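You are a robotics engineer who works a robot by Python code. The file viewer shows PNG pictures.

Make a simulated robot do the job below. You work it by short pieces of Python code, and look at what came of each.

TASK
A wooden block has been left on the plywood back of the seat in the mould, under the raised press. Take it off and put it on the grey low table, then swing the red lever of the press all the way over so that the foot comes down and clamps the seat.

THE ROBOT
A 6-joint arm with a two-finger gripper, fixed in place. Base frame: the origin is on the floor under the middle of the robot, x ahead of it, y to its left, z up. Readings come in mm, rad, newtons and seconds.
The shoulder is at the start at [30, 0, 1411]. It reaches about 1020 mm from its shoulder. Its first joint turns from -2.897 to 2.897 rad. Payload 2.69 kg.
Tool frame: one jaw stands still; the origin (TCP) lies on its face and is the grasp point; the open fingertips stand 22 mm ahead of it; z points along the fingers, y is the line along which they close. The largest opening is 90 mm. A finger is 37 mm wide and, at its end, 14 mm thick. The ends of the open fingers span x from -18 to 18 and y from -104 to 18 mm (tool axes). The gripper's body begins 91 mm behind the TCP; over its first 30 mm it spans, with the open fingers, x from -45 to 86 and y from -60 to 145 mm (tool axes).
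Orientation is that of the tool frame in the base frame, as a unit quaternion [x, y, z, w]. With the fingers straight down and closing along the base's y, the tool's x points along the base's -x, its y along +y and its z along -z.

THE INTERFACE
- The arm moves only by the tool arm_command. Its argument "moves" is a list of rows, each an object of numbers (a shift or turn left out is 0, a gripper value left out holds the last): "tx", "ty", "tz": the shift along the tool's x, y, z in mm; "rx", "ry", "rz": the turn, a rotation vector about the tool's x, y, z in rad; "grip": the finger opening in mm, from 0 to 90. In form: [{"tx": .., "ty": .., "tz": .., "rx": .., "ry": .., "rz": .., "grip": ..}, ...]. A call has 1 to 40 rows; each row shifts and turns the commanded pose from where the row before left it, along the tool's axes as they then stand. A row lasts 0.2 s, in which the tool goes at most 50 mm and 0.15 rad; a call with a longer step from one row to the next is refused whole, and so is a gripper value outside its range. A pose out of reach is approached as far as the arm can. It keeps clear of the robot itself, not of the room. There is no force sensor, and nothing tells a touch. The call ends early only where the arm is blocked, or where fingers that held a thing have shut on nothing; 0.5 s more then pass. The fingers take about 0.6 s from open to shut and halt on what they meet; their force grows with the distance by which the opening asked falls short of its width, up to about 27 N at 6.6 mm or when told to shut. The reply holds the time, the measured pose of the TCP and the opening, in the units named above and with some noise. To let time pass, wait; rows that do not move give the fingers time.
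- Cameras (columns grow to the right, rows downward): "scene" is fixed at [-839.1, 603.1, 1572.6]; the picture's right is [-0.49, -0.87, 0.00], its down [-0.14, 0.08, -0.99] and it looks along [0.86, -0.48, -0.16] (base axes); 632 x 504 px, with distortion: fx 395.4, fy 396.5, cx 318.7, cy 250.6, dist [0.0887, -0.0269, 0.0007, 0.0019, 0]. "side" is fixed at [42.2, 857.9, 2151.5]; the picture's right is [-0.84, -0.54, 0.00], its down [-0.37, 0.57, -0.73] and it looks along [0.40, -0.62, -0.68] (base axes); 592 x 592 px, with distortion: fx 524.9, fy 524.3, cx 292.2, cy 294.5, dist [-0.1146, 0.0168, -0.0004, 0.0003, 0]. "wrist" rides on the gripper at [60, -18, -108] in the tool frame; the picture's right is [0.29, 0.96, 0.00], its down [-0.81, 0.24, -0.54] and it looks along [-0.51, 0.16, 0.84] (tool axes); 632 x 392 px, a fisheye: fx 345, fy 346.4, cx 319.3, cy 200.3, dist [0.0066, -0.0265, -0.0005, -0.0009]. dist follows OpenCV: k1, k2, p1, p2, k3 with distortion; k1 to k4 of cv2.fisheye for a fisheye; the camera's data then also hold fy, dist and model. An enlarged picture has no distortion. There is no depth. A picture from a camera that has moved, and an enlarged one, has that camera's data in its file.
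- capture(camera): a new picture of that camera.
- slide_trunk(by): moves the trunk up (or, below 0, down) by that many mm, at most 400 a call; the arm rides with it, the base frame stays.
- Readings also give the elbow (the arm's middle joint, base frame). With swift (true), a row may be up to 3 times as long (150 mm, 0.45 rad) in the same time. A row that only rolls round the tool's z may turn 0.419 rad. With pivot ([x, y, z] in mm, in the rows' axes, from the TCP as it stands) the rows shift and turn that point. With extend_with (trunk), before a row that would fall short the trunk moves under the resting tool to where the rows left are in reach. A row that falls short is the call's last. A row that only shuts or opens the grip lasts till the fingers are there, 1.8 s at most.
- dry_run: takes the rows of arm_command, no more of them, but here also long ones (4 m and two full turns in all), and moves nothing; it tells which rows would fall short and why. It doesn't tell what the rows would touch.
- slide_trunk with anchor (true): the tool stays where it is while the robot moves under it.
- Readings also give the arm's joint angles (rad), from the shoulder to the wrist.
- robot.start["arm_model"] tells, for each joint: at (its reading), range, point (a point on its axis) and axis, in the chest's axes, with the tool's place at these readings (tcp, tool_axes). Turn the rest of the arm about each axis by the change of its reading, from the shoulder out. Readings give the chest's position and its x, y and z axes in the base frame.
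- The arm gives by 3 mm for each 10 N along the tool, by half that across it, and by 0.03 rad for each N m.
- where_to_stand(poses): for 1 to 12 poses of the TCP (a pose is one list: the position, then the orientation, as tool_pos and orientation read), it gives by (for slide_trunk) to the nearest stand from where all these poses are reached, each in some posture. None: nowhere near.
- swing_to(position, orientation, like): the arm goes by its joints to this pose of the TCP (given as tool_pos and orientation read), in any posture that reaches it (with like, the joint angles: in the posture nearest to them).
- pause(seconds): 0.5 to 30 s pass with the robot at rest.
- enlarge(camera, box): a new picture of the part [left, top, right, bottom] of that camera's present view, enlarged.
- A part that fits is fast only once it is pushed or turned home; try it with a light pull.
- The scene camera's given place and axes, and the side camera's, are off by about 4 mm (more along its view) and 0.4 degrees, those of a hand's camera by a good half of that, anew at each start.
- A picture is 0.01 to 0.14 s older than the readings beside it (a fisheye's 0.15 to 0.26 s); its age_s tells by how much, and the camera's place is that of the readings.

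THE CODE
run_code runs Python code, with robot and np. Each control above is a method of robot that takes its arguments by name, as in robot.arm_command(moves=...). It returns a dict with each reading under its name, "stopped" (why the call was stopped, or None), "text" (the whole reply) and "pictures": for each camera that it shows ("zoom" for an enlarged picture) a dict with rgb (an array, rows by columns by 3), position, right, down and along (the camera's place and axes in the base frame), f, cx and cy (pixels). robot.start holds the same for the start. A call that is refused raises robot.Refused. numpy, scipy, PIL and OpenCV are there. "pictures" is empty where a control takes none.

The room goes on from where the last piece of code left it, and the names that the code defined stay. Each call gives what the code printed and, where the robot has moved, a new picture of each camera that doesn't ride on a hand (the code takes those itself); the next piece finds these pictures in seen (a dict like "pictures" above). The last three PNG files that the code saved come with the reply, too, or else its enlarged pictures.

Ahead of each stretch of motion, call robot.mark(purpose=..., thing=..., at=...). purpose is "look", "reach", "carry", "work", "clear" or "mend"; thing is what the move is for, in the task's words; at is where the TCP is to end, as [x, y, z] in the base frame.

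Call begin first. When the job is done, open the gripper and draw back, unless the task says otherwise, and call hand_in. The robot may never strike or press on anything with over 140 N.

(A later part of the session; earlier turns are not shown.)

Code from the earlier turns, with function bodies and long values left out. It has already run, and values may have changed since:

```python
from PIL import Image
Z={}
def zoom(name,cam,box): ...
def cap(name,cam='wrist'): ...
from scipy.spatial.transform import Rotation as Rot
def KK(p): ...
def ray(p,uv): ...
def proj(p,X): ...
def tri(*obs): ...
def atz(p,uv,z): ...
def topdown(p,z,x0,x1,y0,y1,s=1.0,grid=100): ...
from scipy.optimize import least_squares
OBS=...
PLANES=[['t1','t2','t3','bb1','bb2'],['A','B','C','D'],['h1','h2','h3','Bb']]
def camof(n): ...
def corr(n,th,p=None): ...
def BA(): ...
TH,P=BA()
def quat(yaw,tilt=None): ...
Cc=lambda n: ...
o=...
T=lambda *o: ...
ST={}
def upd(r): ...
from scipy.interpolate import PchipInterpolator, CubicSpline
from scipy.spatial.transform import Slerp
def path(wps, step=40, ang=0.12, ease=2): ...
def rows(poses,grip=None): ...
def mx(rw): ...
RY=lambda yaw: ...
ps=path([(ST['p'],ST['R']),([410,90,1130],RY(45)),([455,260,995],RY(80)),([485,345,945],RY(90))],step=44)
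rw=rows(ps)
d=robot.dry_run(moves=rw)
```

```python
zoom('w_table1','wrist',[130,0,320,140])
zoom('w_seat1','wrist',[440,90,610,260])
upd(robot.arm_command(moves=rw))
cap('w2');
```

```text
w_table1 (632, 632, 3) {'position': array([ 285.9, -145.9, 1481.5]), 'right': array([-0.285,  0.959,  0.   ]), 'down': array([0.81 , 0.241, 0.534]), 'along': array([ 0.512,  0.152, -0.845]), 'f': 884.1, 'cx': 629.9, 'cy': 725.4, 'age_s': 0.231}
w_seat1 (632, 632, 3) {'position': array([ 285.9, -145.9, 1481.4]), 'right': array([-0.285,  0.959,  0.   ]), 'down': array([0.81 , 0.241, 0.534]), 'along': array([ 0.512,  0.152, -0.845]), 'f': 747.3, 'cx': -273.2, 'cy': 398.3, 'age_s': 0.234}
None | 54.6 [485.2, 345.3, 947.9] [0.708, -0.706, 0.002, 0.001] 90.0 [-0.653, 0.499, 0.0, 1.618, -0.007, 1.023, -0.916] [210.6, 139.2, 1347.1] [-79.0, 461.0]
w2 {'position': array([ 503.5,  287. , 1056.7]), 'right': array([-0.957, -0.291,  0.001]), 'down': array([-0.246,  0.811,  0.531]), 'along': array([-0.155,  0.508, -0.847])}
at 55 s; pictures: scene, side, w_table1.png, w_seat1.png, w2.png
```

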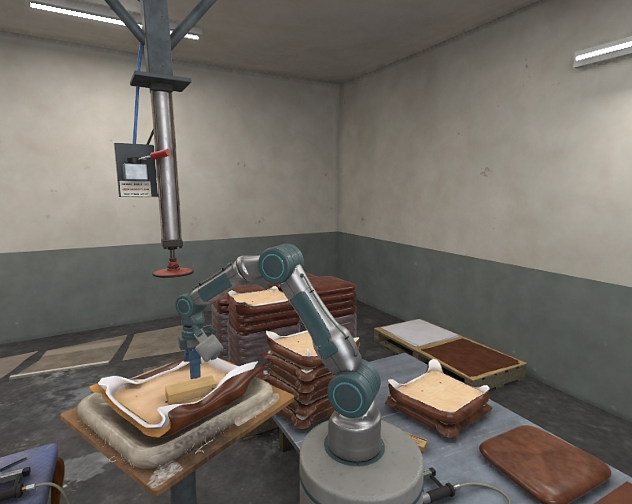

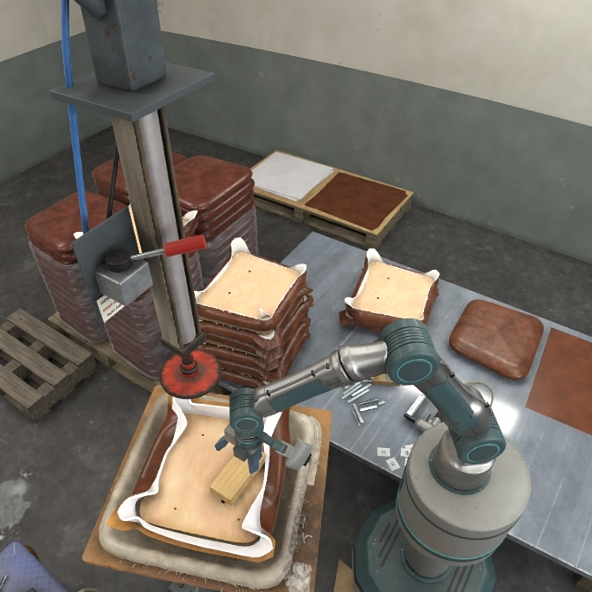

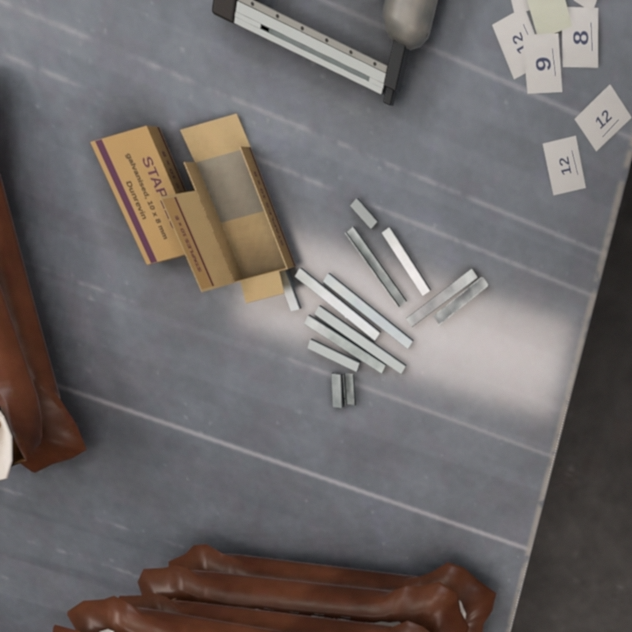

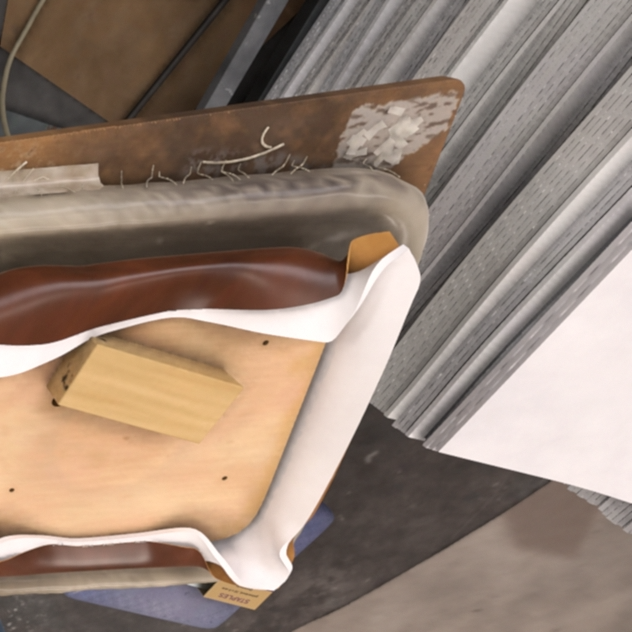

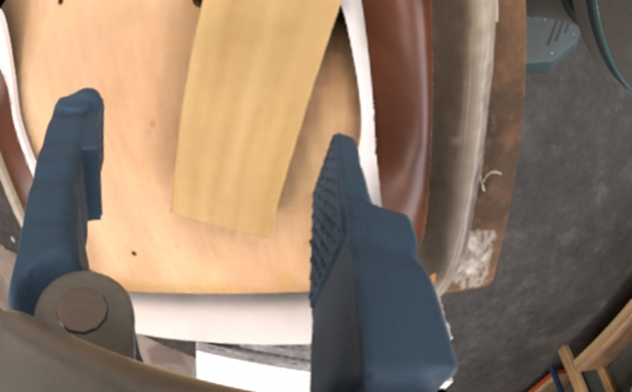

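```python
add={'A':[('w2',(171,211)),('w_seat1',(199,441))],'B':[('w2',(269,238)),('w_seat1',(242,387))],
'C':[('w_seat1',(96,343))],'D':[('w_seat1',(60,403))],
'h1':[('w_seat1',(11.5,490))],'h2':[('w_seat1',(265,343))],'h3':[('w2',(134,253)),('w_seat1',(224.5,478))],
't1':[('w_table1',(564,166))],'t2':[('w_table1',(603,118))],'t3':[('w_table1',(544,64))],
'f1':[('w_table1',(237,113))],'f2':[('w_table1',(180,130))],'bx':[('w_table1',(90,142))]}
for k,v in add.items():OBS[k]+=v
TH,P=BA()
for uv in [(171,211),(269,238),(202,3),(338,3),(303,110),(182,100)]: print(atz(Cc('w2'),uv,P['A'][2]))
```

```text
cost 68.05788508747845 79 [ 0.326  0.449 -0.106 -0.432 -0.406 -0.606 -0.429  0.486 -0.529 -0.378  1.92   0.056  2.316 -0.668 -1.249  1.848 -0.666 -1.598]
A [561.  430.1 874.8] [1.3 1.7 2.7]
B [492.4 430.3 875.2] [1.2 1.6 2.6]
C [492.  271.9 875.1] [1.3 1.5 2.7]
D [559.5 271.7 875.5] [1.4 1.5 2.7]
Bb [492.9 429.9 841.3] [1.4 1.7 2.8]
h1 [691.1 304.2 840.9] [1.6 1.7 2.9]
h2 [455.7 450.6 840.9] [1.3 1.7 2.8]
h3 [609.3 517.7 840.9] [1.6 2.2 2.8]
lev_end [ 498.9  388.2 1665.3] [2.1 2.  2.2]
hub [ 602.   475.1 1650.6] [2.2 2.1 2.3]
t1 [ 297.6 -215.4  361.4] [1.8 1.6 5.1]
t2 [ 244.9 -186.8  361.5] [1.7 1.5 5.1]
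t3 [ 218.9 -257.5  361.6] [1.8 1.6 5.1]
f1 [ 351.4 -553.7  364.2] [2.3 2.3 5.5]
f2 [ 382.8 -609.5  365.4] [2.4 2.5 5.7]
bx [ 418.6 -688.9  387.9] [2.6 2.9 5.8]
bb1 [ 376.8 -538.8  361.4] [2.5 2.4 5.1]
bb2 [ 476.6 -481.2  361.8] [2.5 2.4 5.1]
[562.091 430.746 874.752]
[491.539 431.433 874.752]
[561.88  294.932 874.752]
[492.902 277.993 874.752]
[493.334 339.436 874.752]
[562.492 351.449 874.752]
at 55 s; pictures: none, as the robot has not moved
```

```python
def BA(verbose=True):
    names=list(OBS);wim=sorted({im for n in names for im,_ in OBS[n] if camof(im)==2})
    X0=np.array([tri(*OBS[n])[0] for n in names])
    sig=np.array([3,3,5,.005,.005,.005]*2+[1.7,1.7,2.5,.003,.003,.003]);sw=np.array([.5,.5,.5,.0015,.0015,.0015]);m=18+6*len(wim)
    def res(v):
        th=v[:18]*sig;X=v[m:].reshape(-1,3);r=list(v[:m]);C={}
        for n,x in zip(names,X):
            for im,uv in OBS[n]:
                if im not in C:
                    t=th.copy()
                    if im in wim:i=wim.index(im);t[12:]+=v[18+6*i:24+6*i]*sw
                    C[im]=corr(im,t)
                r+=list((proj(C[im],x)[0]-uv)/(1.5 if n not in 'ABCD' else 2.5))
        for pl in PLANES:
            z=np.array([X[names.index(n),2] for n in pl]);r+=list((z-z.mean())/1.0)
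        return np.array(r)
    s=least_squares(res,np.r_[np.zeros(m),X0.ravel()])
    cov=np.linalg.inv(s.jac.T@s.jac);sd=np.sqrt(np.diag(cov))[m:].reshape(-1,3)
    print('cost',2*s.cost,len(s.fun)-len(s.x),s.x[:18])
    P=dict(zip(names,s.x[m:].reshape(-1,3)))
    if verbose:
        for n,d in zip(names,sd):print(n,P[n].round(1),d.round(1))
    return s.x[:18]*sig,P
TH,P=BA()
for uv in [(171,211),(269,238),(202,3),(338,3),(303,110),(182,100)]: print(atz(Cc('w2'),uv,P['A'][2]),atz('w2',uv,P['A'][2]))
tips=ST['p']+ST['R'].apply([[18,0,22],[18,14,22],[-18,0,22]])
print(proj('w2',tips),proj(Cc('w2'),tips))
```

```text
cost 21.934306548159203 79 [ 0.113  0.394  0.331 -0.46  -0.432 -0.059 -0.033  0.055 -0.291 -0.47   1.526  0.575  0.108 -0.598 -0.902  0.907  0.273 -0.998]
A [563.5 430.9 876. ] [1.8 2.3 3.2]
B [495.3 431.  876.2] [1.7 2.2 3.1]
C [494.7 272.6 875.9] [1.8 2.1 3.2]
D [562.3 272.3 876.2] [2.  2.1 3.2]
Bb [495.6 430.8 842.5] [1.8 2.2 3.2]
h1 [693.8 305.  842.1] [2.1 2.2 3.4]
h2 [458.4 451.4 842.4] [1.7 2.3 3.3]
h3 [611.9 518.4 842.3] [2.  2.7 3.3]
lev_end [ 499.5  387.3 1666. ] [2.3 2.3 2.3]
hub [ 602.6  474.1 1651.7] [2.5 2.4 2.4]
t1 [ 301.8 -214.1  359.3] [2.5 2.4 5.9]
t2 [ 248.9 -185.4  359.4] [2.4 2.4 5.9]
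t3 [ 222.9 -256.1  359.5] [2.5 2.5 6. ]
f1 [ 355.5 -552.2  361.7] [3.  3.2 6.4]
f2 [ 386.9 -608.1  362.8] [3.1 3.4 6.6]
bx [ 422.6 -687.6  385.2] [3.3 3.8 6.7]
bb1 [ 380.7 -537.3  359.3] [3.2 3.3 6. ]
bb2 [ 480.7 -479.9  359.7] [3.3 3.2 6. ]
[564.155 431.162 875.988] [563.492 432.525 875.988]
[494.319 432.072 875.988] [494.085 433.73  875.988]
[563.865 296.738 875.988] [562.704 298.914 875.988]
[495.676 279.99  875.988] [495.001 282.498 875.988]
[496.101 340.834 875.988] [495.596 342.927 875.988]
[564.504 352.634 875.988] [563.545 354.414 875.988]
[[333.545 118.106]
 [366.574 127.999]
 [308.604 192.835]] [[332.83  122.847]
 [365.353 132.628]
 [308.083 196.127]]
at 55 s; pictures: none, as the robot has not moved
```

```python
ps=path([(ST['p'],ST['R']),([490,353,908],RY(90)),([492.5,354,870],RY(90))],step=22,ease=1)
upd(robot.arm_command(moves=rows(ps)))
cap('w3');zoom('sc_g','scene',[150,345,240,420]);
```

```text
None | 60.9 [489.4, 355.0, 866.5] [0.708, -0.706, 0.002, 0.0] 90.0 [-0.658, 0.616, 0.0, 1.658, -0.003, 0.862, -0.911] [240.0, 162.2, 1320.3] [-79.0, 461.0]
w3 {'position': array([509. , 294.6, 975.9]), 'right': array([-0.957, -0.29 , -0.003]), 'down': array([-0.247,  0.808,  0.534]), 'along': array([-0.153,  0.512, -0.845])}
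sc_g (504, 632, 3) {'position': array([-839.1,  603.1, 1572.6]), 'right': array([-0.49 , -0.872,  0.   ]), 'down': array([-0.141,  0.079, -0.987]), 'along': array([ 0.86 , -0.483, -0.162]), 'f': 2713.8, 'cx': 1151.1, 'cy': -634.6, 'age_s': 0.086}
at 62 s; pictures: scene, side, w3.png, sc_g.png
```

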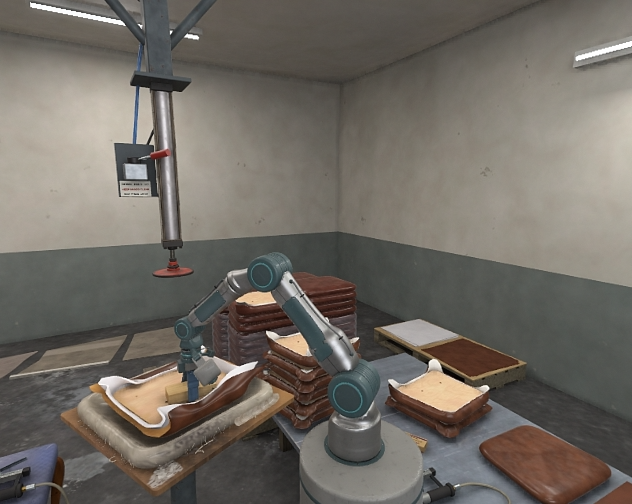

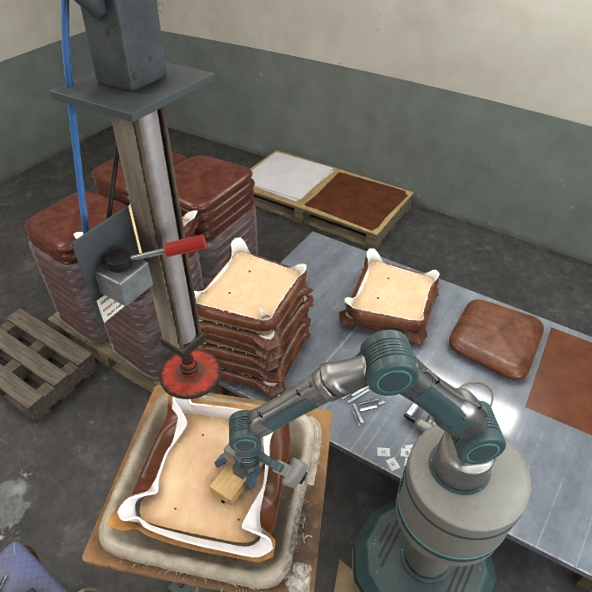

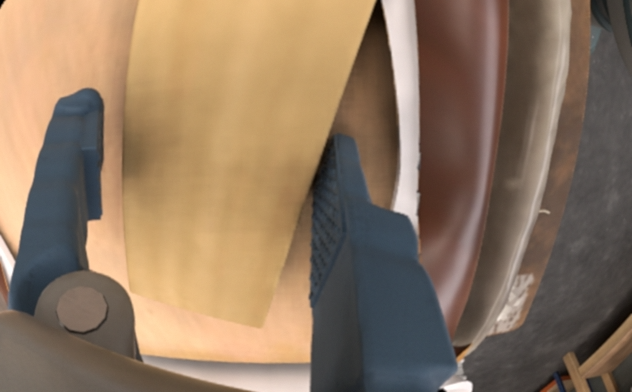

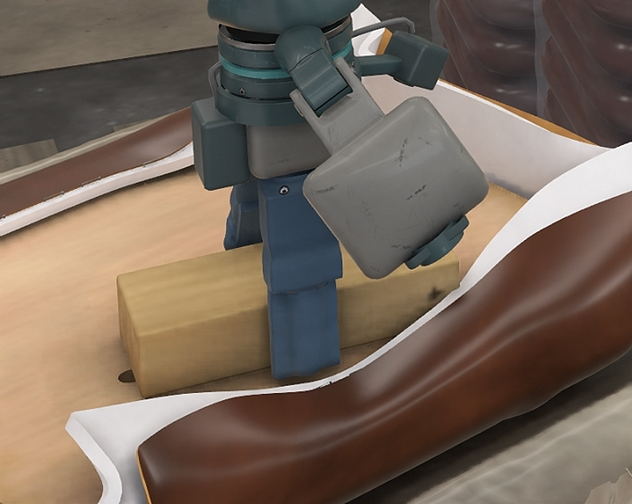

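```python
CM={'p':np.array([492.3,353.7,867.1]),'R':RY(90)}
def go(wps,grip=None,dry=False,**k):
    ps=path([(CM['p'],CM['R'])]+wps,**k);rw=rows(ps,grip);print(mx(rw))
    if dry: print(robot.dry_run(moves=rw)['text']);return ps
    r=upd(robot.arm_command(moves=rw));CM['p'],CM['R']=np.array(ps[-1][0]),ps[-1][1]
    print('err',ST['p']-CM['p'],(CM['R'].inv()*ST['R']).as_rotvec());return r
r=upd(robot.arm_command(moves=[{'ty':-3,'grip':0},{'grip':0},{}]));CM['p']+=[3,0,0]
cap('w4')
carry=[([497,354,920],RY(90)),([500,250,950],RY(76)),([520,0,950],RY(42)),([560,-170,880],RY(15)),([605,-215,700],RY(0)),([620,-212,440],RY(0))]
ps=go(carry,dry=True)
for p,R in ps:print(p.round(0))
```

```text
None | 67.5 [494.1, 355.4, 867.8] [-0.706, 0.708, -0.001, 0.002] 74.9 [-0.654, 0.621, 0.0, 1.646, -0.005, 0.867, -0.911] [244.1, 162.6, 1318.9] [-79.0, 461.0]
w4 {'position': array([512.8, 295.7, 976.5]), 'right': array([-0.958, -0.287, -0.002]), 'down': array([-0.244,  0.809,  0.534]), 'along': array([-0.151,  0.512, -0.845])}
(29, np.float64(48.00739018139184), np.float64(0.0975429423532868))
every row is in reach
[495. 354. 867.]
[496. 354. 883.]
[497. 354. 911.]
[498. 344. 931.]
[499. 303. 944.]
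[500. 256. 950.]
[501. 217. 950.]
[504. 178. 950.]
[506. 138. 950.]
[510.  99. 950.]
[513.  60. 950.]
[517.  22. 950.]
[522. -16. 949.]
[529. -57. 942.]
[538. -99. 927.]
[ 547. -135.  909.]
[ 556. -163.  889.]
[ 566. -178.  866.]
[ 576. -192.  834.]
[ 587. -203.  795.]
[ 597. -211.  753.]
[ 604. -215.  712.]
[ 608. -215.  674.]
[ 611. -215.  636.]
[ 614. -215.  597.]
[ 616. -214.  559.]
[ 618. -214.  519.]
[ 620. -213.  480.]
[ 620. -212.  453.]
[ 620. -212.  440.]
at 69 s; pictures: scene, side, w4.png
```

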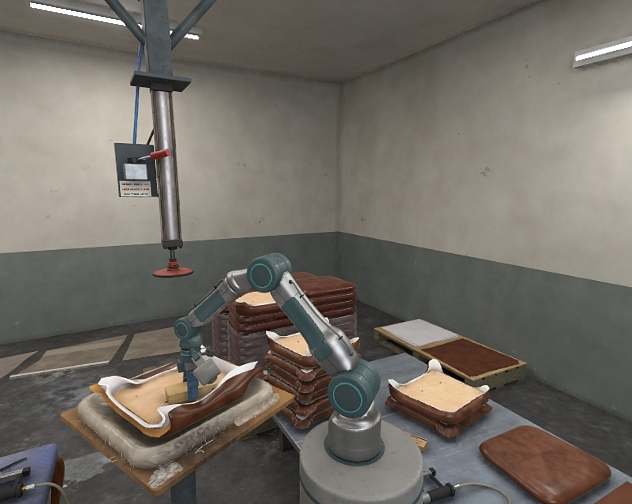

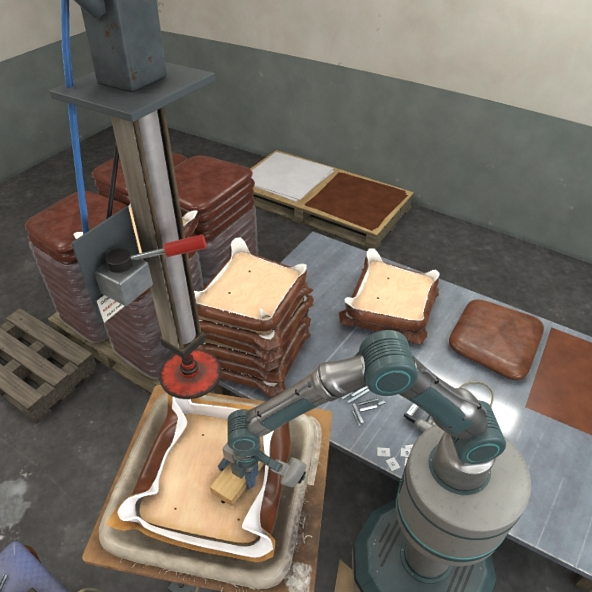

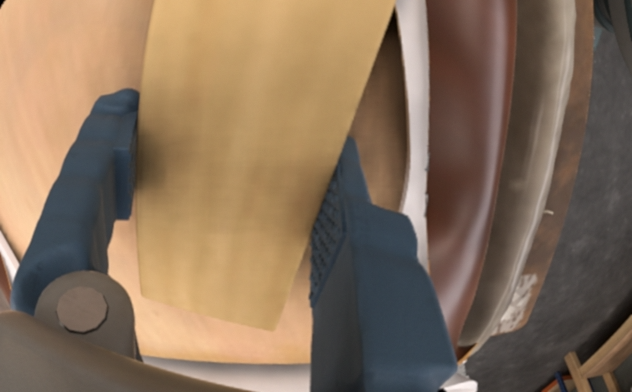

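```python
zoom('sc_g2','scene',[150,345,240,420]);zoom('si_g2','side',[190,425,290,525]);zoom('w_g2','wrist',[0,50,280,330]);
print(robot.capture(camera='wrist')['gripper_width'])
```

```text
sc_g2 (504, 632, 3) {'position': array([-839.1,  603.1, 1572.6]), 'right': array([-0.49 , -0.872,  0.   ]), 'down': array([-0.141,  0.079, -0.987]), 'along': array([ 0.86 , -0.483, -0.162]), 'f': 2713.8, 'cx': 1151.1, 'cy': -634.6, 'age_s': 0.088}
si_g2 (592, 592, 3) {'position': array([  42.2,  857.9, 2151.5]), 'right': array([-0.84 , -0.543,  0.   ]), 'down': array([-0.368,  0.57 , -0.735]), 'along': array([ 0.399, -0.617, -0.678]), 'f': 2939.5, 'cx': 596.4, 'cy': -737.1, 'age_s': 0.071}
w_g2 (632, 632, 3) {'position': array([512.8, 295.7, 976.5]), 'right': array([-0.958, -0.287, -0.002]), 'down': array([-0.244,  0.809,  0.534]), 'along': array([-0.152,  0.512, -0.845]), 'f': 431.1, 'cx': 681.1, 'cy': 343.1, 'age_s': 0.237}
Traceback (most recent call last):
  File "code16", line 3, in <module>
    print(robot.capture(camera='wrist')['gripper_width'])
          ~~~~~~~~~~~~~~~~~~~~~~~~~~~~~^^^^^^^^^^^^^^^^^
KeyError: 'gripper_width'
at 75 s; pictures: sc_g2.png, si_g2.png, w_g2.png
```

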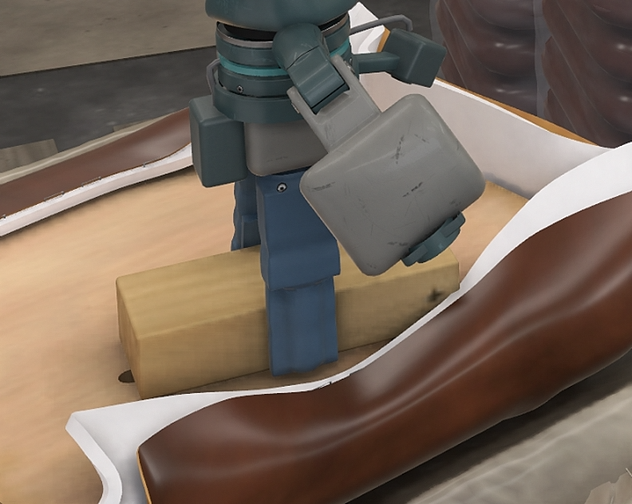

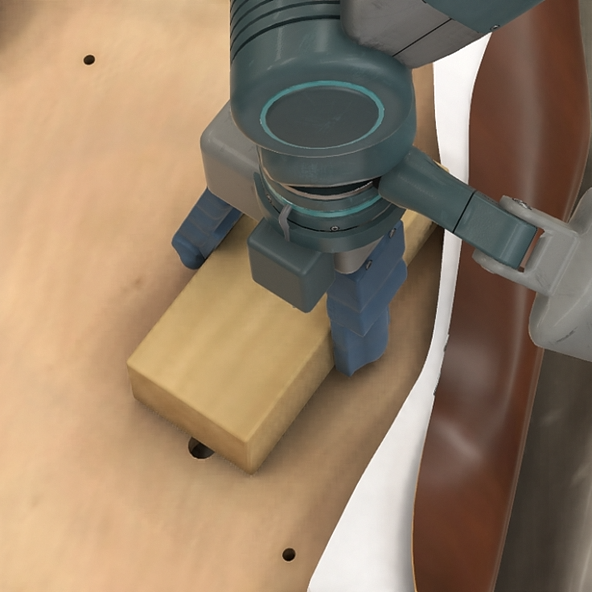

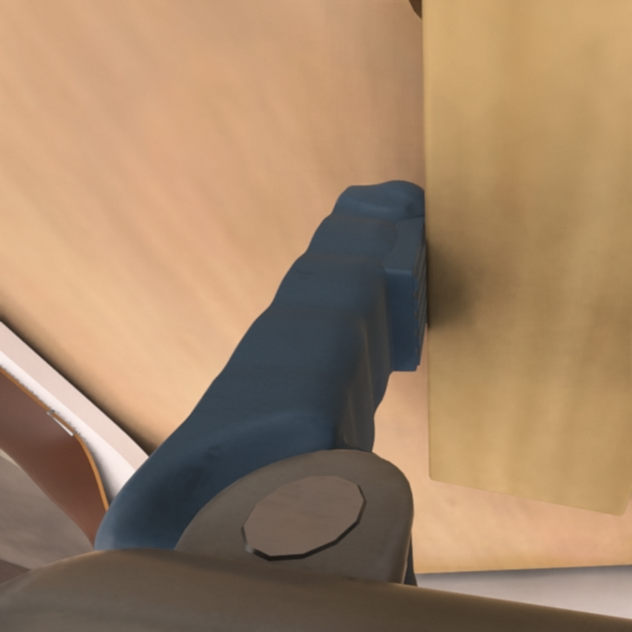

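```python
robot.mark(purpose='carry',thing='wooden block',at=[620,-212,385])
go([([497,355,900],RY(90)),([498,350,935],RY(90))],step=22,ease=1)
cap('w5');zoom('sc_g3','scene',[150,325,240,410]);
```

```text
(5, np.float64(17.115942848322707), np.float64(0.0))
None | 76.9 [495.0, 349.9, 935.7] [-0.706, 0.708, 0.0, 0.0] 74.9 [-0.646, 0.536, 0.0, 1.59, -0.002, 1.014, -0.922] [220.2, 144.1, 1340.7] [-79.0, 461.0]
err [-3.  -0.1  0.7] [0.    0.    0.003]
w5 {'position': array([ 513.7,  290.8, 1043.1]), 'right': array([-0.958, -0.287,  0.001]), 'down': array([-0.242,  0.81 ,  0.535]), 'along': array([-0.154,  0.512, -0.845])}
sc_g3 (504, 632, 3) {'position': array([-839.1,  603.1, 1572.6]), 'right': array([-0.49 , -0.872,  0.   ]), 'down': array([-0.141,  0.079, -0.987]), 'along': array([ 0.86 , -0.483, -0.162]), 'f': 2390.1, 'cx': 1052.5, 'cy': -441.0, 'age_s': 0.081}
at 78 s; pictures: scene, side, w5.png, sc_g3.png
```

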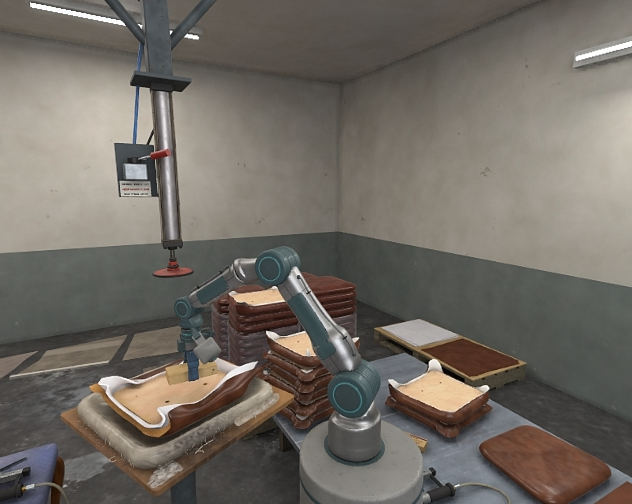

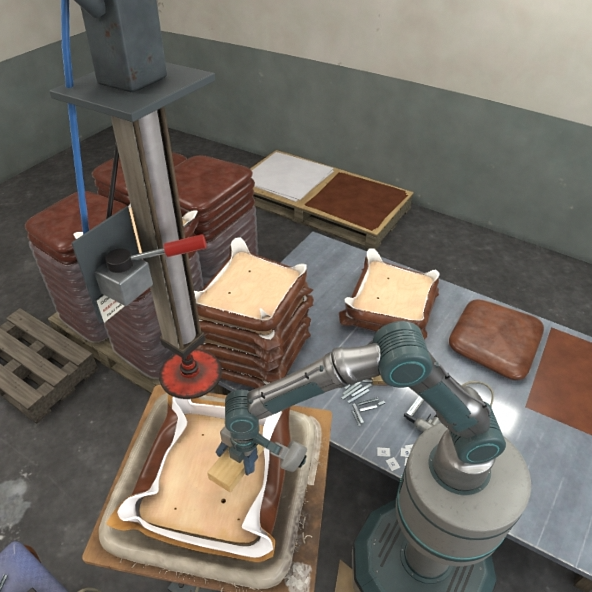

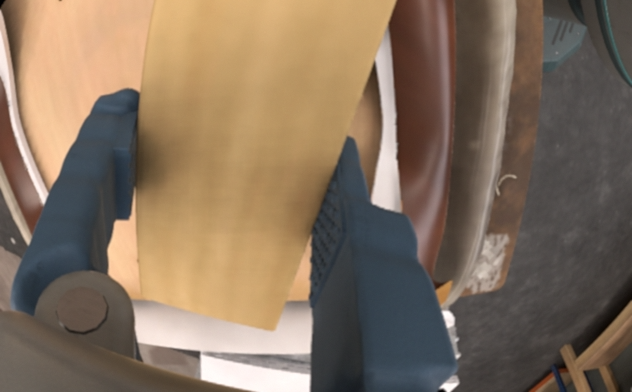

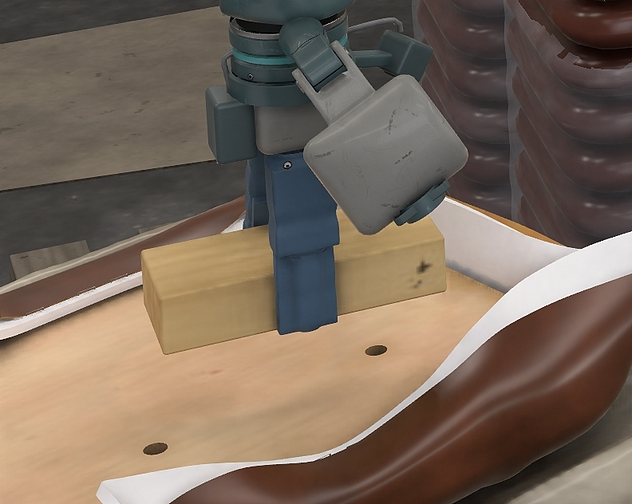

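```python
robot.mark(purpose='carry',thing='wooden block',at=[625,-215,385])
carry=[([500,250,955],RY(77)),([520,0,955],RY(42)),([560,-175,880],RY(15)),([605,-220,700],RY(0)),([625,-215,430],RY(0))]
go(carry,dry=True,step=36,ease=3)
go(carry,step=36,ease=3)
cap('w6');zoom('sc_p','scene',[255,370,355,470]);zoom('si_p','side',[280,370,380,470]);
```

```text
(32, np.float64(39.61127815671169), np.float64(0.08474939200996008))
every row is in reach
(32, np.float64(39.61127815671169), np.float64(0.08474939200996008))
None | 86.7 [621.0, -214.4, 427.1] [0.0, 1.0, 0.002, 0.0] 74.9 [0.349, 1.564, 0.0, 1.058, 0.009, 0.515, -0.354] [412.0, -139.2, 972.1] [-79.0, 461.0]
err [-4.   0.6 -2.9] [-0.004  0.     0.   ]
w6 {'position': array([ 560.8, -232. ,  535.8]), 'right': array([-0.287,  0.958,  0.004]), 'down': array([0.807, 0.24 , 0.539]), 'along': array([ 0.515,  0.158, -0.842])}
sc_p (504, 632, 3) {'position': array([-839.1,  603.1, 1572.6]), 'right': array([-0.49 , -0.872,  0.   ]), 'down': array([-0.141,  0.079, -0.987]), 'along': array([ 0.86 , -0.483, -0.162]), 'f': 2086.5, 'cx': 387.8, 'cy': -622.2, 'age_s': 0.068}
si_p (592, 592, 3) {'position': array([  42.2,  857.9, 2151.5]), 'right': array([-0.84 , -0.543,  0.   ]), 'down': array([-0.368,  0.57 , -0.735]), 'along': array([ 0.399, -0.617, -0.678]), 'f': 3020.9, 'cx': 74.7, 'cy': -436.4, 'age_s': 0.085}
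at 89 s; pictures: scene, side, w6.png, sc_p.png, si_p.png
```

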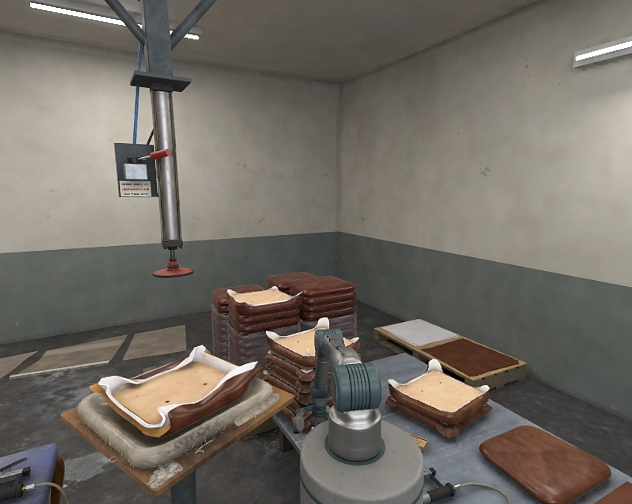

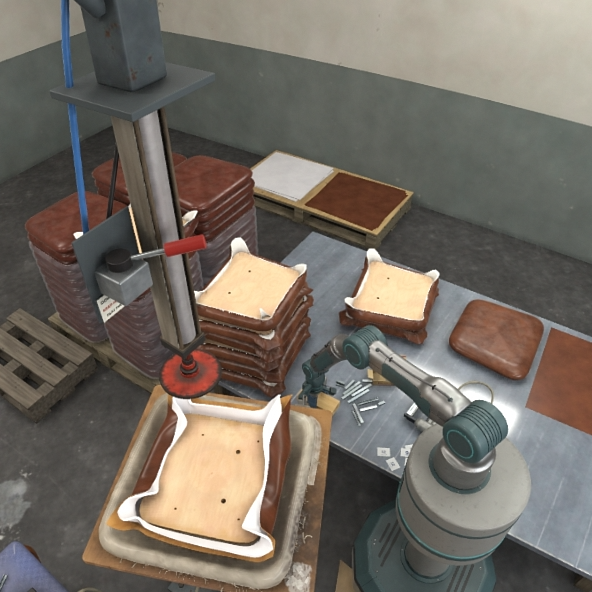

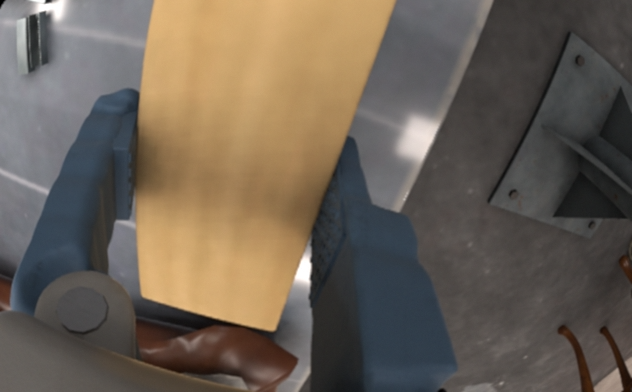

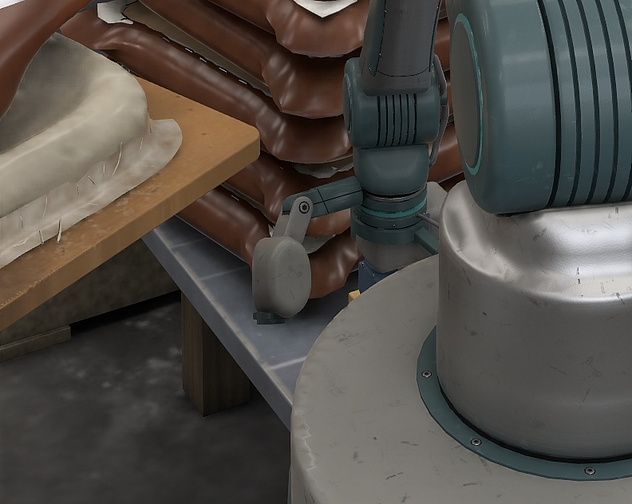

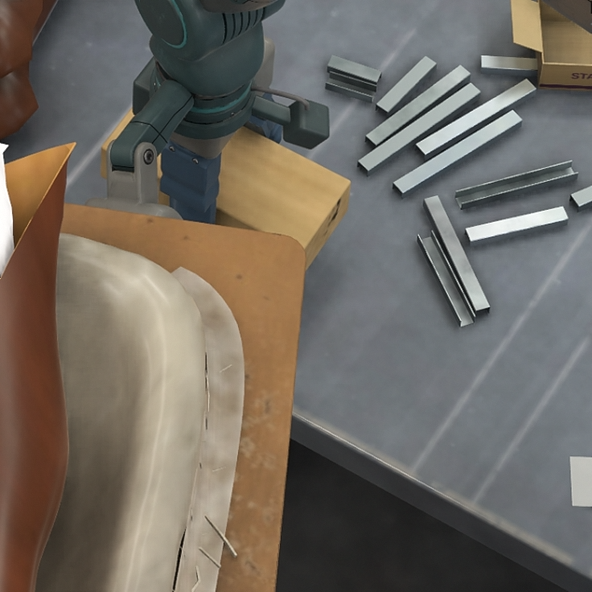

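```python
zoom('w_st','wrist',[0,0,100,100])
for z in (350,355,360,365):
    print(z,'edge near',atz(Cc('w6'),(493,3),z),atz(Cc('w6'),(405,207),z),'far',atz(Cc('w_table1'),(556,456),z),atz(Cc('w_table1'),(532,549),z))
    print('   staple',atz(Cc('w6'),(19,74),z+8),atz(Cc('w_table1'),(333,407),z+8),atz(Cc('si_p'),(332,56),z+8))
print(T(('w6',(19,74)),('w_table1',(333,407)),('si_p',(332,56))))
print(T(('w6',(16,17)),('w_table1',(332,374)),('si_p',(381,71))))
```

```text
w_st (632, 632, 3) {'position': array([ 560.9, -232. ,  535.8]), 'right': array([-0.287,  0.958,  0.004]), 'down': array([0.807, 0.24 , 0.539]), 'along': array([ 0.515,  0.158, -0.842]), 'f': 352.1, 'cx': 755.0, 'cy': 755.0, 'age_s': 0.257}
350 edge near [ 520.446 -142.245  350.   ] [ 661.186 -141.199  350.   ] far [ 605.983 -148.369  350.   ] [ 735.603 -148.859  350.   ]
   staple [ 629.039 -426.239  358.   ] [ 624.702 -424.725  358.   ] [ 625.097 -425.022  358.   ]
355 edge near [ 521.469 -144.655  355.   ] [ 658.45  -143.636  355.   ] far [ 604.561 -148.36   355.   ] [ 733.609 -148.848  355.   ]
   staple [ 627.077 -420.829  363.   ] [ 623.187 -423.488  363.   ] [ 623.471 -421.444  363.   ]
360 edge near [ 522.493 -147.064  360.   ] [ 655.714 -146.073  360.   ] far [ 603.139 -148.351  360.   ] [ 731.615 -148.837  360.   ]
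   staple [ 625.116 -415.42   368.   ] [ 621.672 -422.25   368.   ] [ 621.845 -417.866  368.   ]
365 edge near [ 523.517 -149.473  365.   ] [ 652.977 -148.51   365.   ] far [ 601.718 -148.342  365.   ] [ 729.622 -148.825  365.   ]
   staple [ 623.155 -410.011  373.   ] [ 620.157 -421.013  373.   ] [ 620.219 -414.289  373.   ]
(array([ 625.795, -424.253,  359.37 ]), [2.5, 1.5, 1.1])
(array([ 586.277, -429.328,  362.379]), [0.7, 0.9, 0.2])
at 93 s; pictures: w_st.png
```

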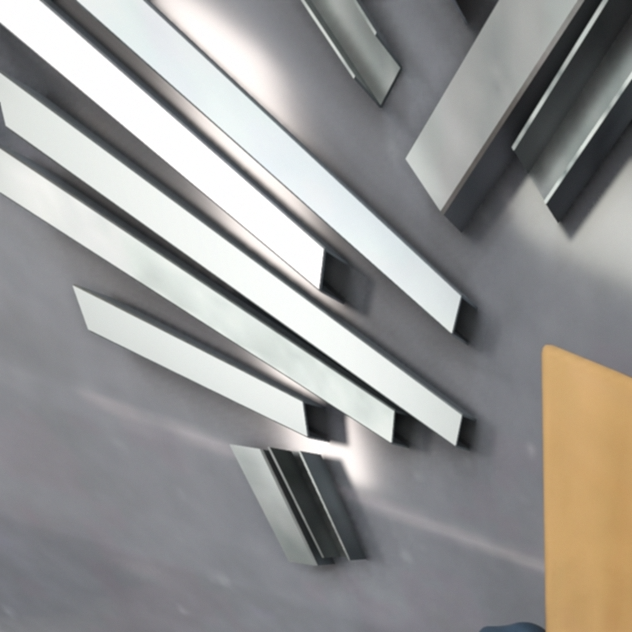

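```python
S={'s1':[(461,294),(413,341),(403,191)],'s2':[(452,333),(407,348),(394,183)],'s3':[(320,290),(374,339),(416,145)],'s4':[(457,446),(401,374),(358,163)],
's5':[(307,436),(355,371),(376,105)],'s6':[(406,159),(406,319),(438,196)],'s7':[(442,212),(412,326),(424,199)],'s8':[(74,286),(311,339),(436,63)]}
for k,v in S.items():OBS[k]=list(zip(['w_st','w_table1','si_p'],v))
PLANES.append(list(S))
TH,P=BA()
for k,uv in [('s7',(460,229)),('s2',(470,341)),('s4',(474,450))]:
    o,d=ray(Cc('w_st'),uv);t=np.dot(P[k][:2]-o[:2],d[:2])/np.dot(d[:2],d[:2]);print(k,o+t*d)
```

```text
cost 31.527008642299105 111 [ 0.14   0.471  0.636 -0.326 -0.619 -0.02   0.149  0.24  -0.305 -0.282  1.221  0.6   -0.417 -0.84  -1.373  0.022  0.398 -1.133]
A [564.9 431.3 876.8] [1.5 1.5 2.5]
B [496.6 431.4 877. ] [1.4 1.4 2.4]
C [496.3 273.  876.7] [1.5 1.5 2.4]
D [563.9 272.8 876.9] [1.6 1.5 2.5]
Bb [497.1 431.2 843.3] [1.5 1.4 2.5]
h1 [695.6 305.6 842.9] [1.6 1.5 2.5]
h2 [459.8 451.9 843.2] [1.4 1.4 2.6]
h3 [613.3 519.1 843.1] [1.6 1.8 2.6]
lev_end [ 499.9  387.9 1666.5] [2.2 2.1 2.2]
hub [ 603.   474.7 1652.3] [2.4 2.2 2.3]
t1 [ 304.9 -213.9  359.7] [1.6 1.8 3.6]
t2 [ 252.  -185.3  359.7] [1.6 1.8 3.6]
t3 [ 226.  -256.   359.8] [1.6 1.9 3.6]
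f1 [ 358.9 -552.1  361.9] [2.  2.4 3.9]
f2 [ 390.4 -608.1  363.1] [2.1 2.5 4. ]
bx [ 426.1 -687.5  385.5] [2.2 2.8 4.1]
bb1 [ 384.1 -537.3  359.6] [2.2 2.6 3.6]
bb2 [ 484.1 -479.8  360. ] [2.3 2.6 3.6]
s1 [ 524.8 -340.5  365.1] [1.4 1.6 2.9]
s2 [ 534.5 -344.8  364.5] [1.4 1.6 2.9]
s3 [ 536.6 -383.2  364.4] [1.5 1.8 2.8]
s4 [ 564.8 -347.1  364.6] [1.5 1.7 2.9]
s5 [ 577.9 -399.6  364.5] [1.5 1.9 2.9]
s6 [ 502.7 -351.7  364.9] [1.5 1.6 2.8]
s7 [ 509.4 -343.7  364.8] [1.5 1.6 2.8]
s8 [ 558.2 -455.8  365.1] [1.6 2.1 2.7]
s7 [ 509.304 -343.69   357.166]
s2 [ 533.777 -344.617  355.66 ]
s4 [ 564.916 -347.108  355.148]
at 93 s; pictures: none, as the robot has not moved
```

```python
rw=[{'tz':a} for a in (8,13,11,7,4,2.5,1.5)]
print(robot.dry_run(moves=rw)['text'])
upd(robot.arm_command(moves=rw));CM['p']-=[0,0,47]
cap('w7');zoom('si_p2','side',[280,370,380,470]);zoom('w_st2','wrist',[0,0,100,100]);
```

```text
every row is in reach
None | 98.7 [623.3, -213.5, 383.3] [0.001, 1.0, -0.001, 0.0] 74.7 [0.344, 1.695, 0.0, 0.895, -0.002, 0.548, -0.339] [404.4, -133.3, 924.0] [-79.0, 461.0]
w7 {'position': array([ 563.7, -230.3,  491.1]), 'right': array([-0.285,  0.958, -0.001]), 'down': array([0.808, 0.241, 0.537]), 'along': array([ 0.515,  0.152, -0.844])}
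si_p2 (592, 592, 3) {'position': array([  42.2,  857.9, 2151.5]), 'right': array([-0.84 , -0.543,  0.   ]), 'down': array([-0.368,  0.57 , -0.735]), 'along': array([ 0.399, -0.617, -0.678]), 'f': 3020.9, 'cx': 74.7, 'cy': -436.4, 'age_s': 0.087}
w_st2 (632, 632, 3) {'position': array([ 563.7, -230.5,  491.1]), 'right': array([-0.286,  0.958, -0.001]), 'down': array([0.808, 0.241, 0.538]), 'along': array([ 0.515,  0.153, -0.843]), 'f': 352.1, 'cx': 755.0, 'cy': 755.0, 'age_s': 0.239}
at 101 s; pictures: scene, side, w7.png, si_p2.png, w_st2.png
```

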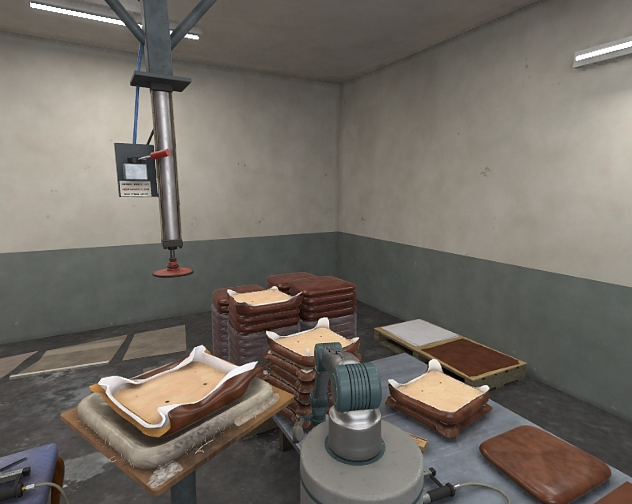

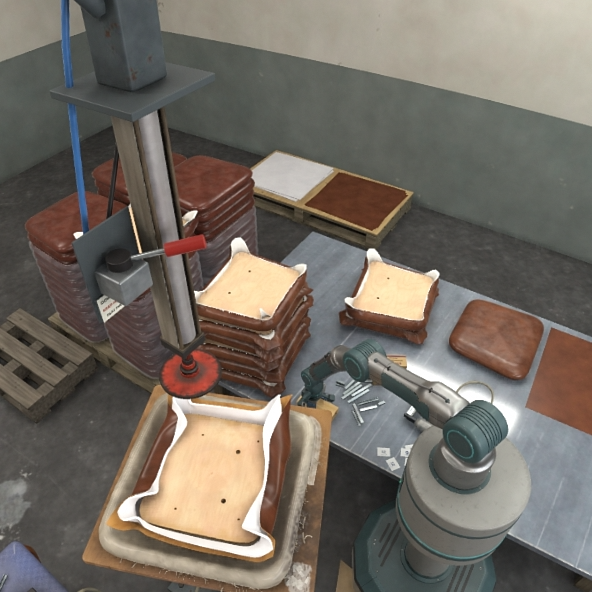

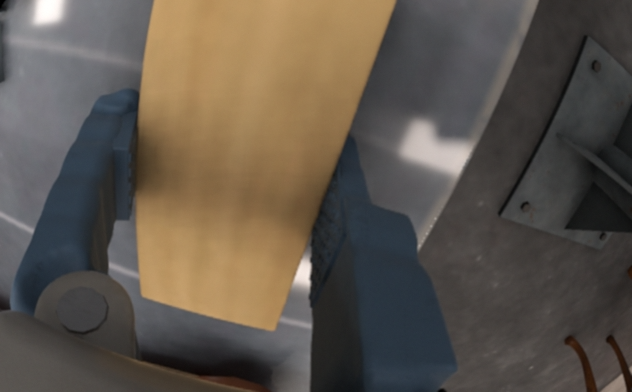

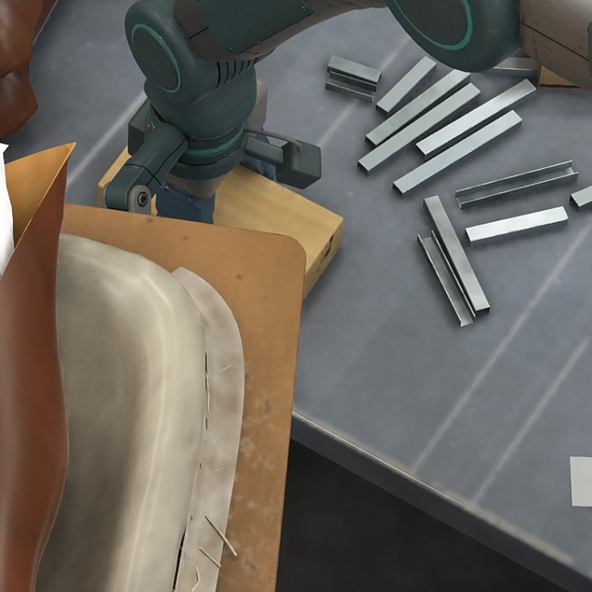

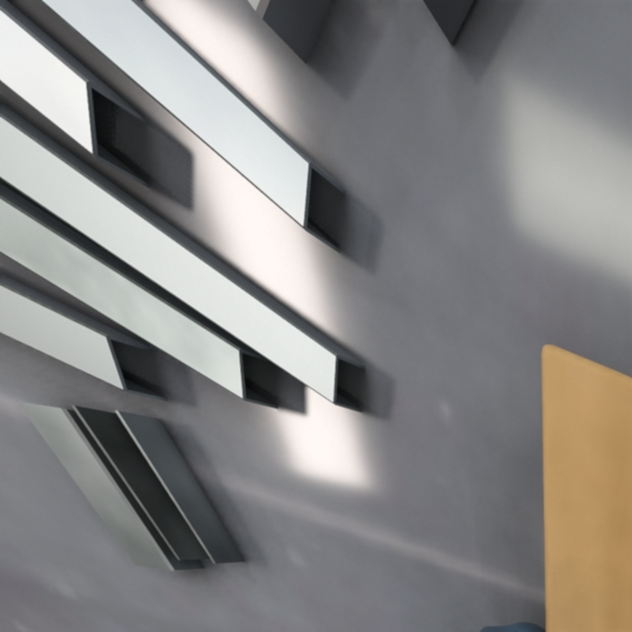

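```python
for k,uv in {'s1':(309,162),'s2':(305,226),'s3':(93,153),'s4':(334,402),'s5':(123,389)}.items():OBS[k].append(('w_st2',uv))
TH,P=BA(False);print(P['s1'],P['s4'],P['h1'],P['t1'])
for k,uv in [('s7',(307,61)),('s2',(342,251)),('s4',(363,411)),('s1',(347,193))]:
    o,d=ray(Cc('w_st2'),uv);t=np.dot(P[k][:2]-o[:2],d[:2])/np.dot(d[:2],d[:2]);print(k,o+t*d)
zoom('sc_l2','scene',[110,138,180,188]);zoom('si_l2','side',[85,228,175,318]);zoom('si_l3','side',[130,200,220,290]);
```

```text
cost 34.70104246197828 121 [ 0.141  0.472  0.644 -0.313 -0.633 -0.018  0.165  0.256 -0.327 -0.259  1.186  0.604 -0.48  -0.893 -1.421 -0.097  0.393 -1.142]
[ 525.265 -340.754  364.514] [ 565.29  -347.306  364.644] [695.876 305.603 842.909] [ 305.284 -214.006  359.541]
s7 [ 509.842 -343.857  355.953]
s2 [ 535.227 -344.946  355.528]
s4 [ 565.812 -347.284  356.547]
s1 [ 525.584 -340.857  356.001]
sc_l2 (504, 632, 3) {'position': array([-839.1,  603.1, 1572.6]), 'right': array([-0.49 , -0.872,  0.   ]), 'down': array([-0.141,  0.079, -0.987]), 'along': array([ 0.86 , -0.483, -0.162]), 'f': 3687.8, 'cx': 1907.5, 'cy': 1053.6, 'age_s': 0.078}
si_l2 (592, 592, 3) {'position': array([  42.2,  857.9, 2151.5]), 'right': array([-0.84 , -0.543,  0.   ]), 'down': array([-0.368,  0.57 , -0.735]), 'along': array([ 0.399, -0.617, -0.678]), 'f': 3319.5, 'cx': 1337.5, 'cy': 434.7, 'age_s': 0.097}
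si_l3 (592, 592, 3) {'position': array([  42.2,  857.9, 2151.5]), 'right': array([-0.84 , -0.543,  0.   ]), 'down': array([-0.368,  0.57 , -0.735]), 'along': array([ 0.399, -0.617, -0.678]), 'f': 3364.3, 'cx': 1055.6, 'cy': 618.1, 'age_s': 0.096}
at 106 s; pictures: sc_l2.png, si_l2.png, si_l3.png
```

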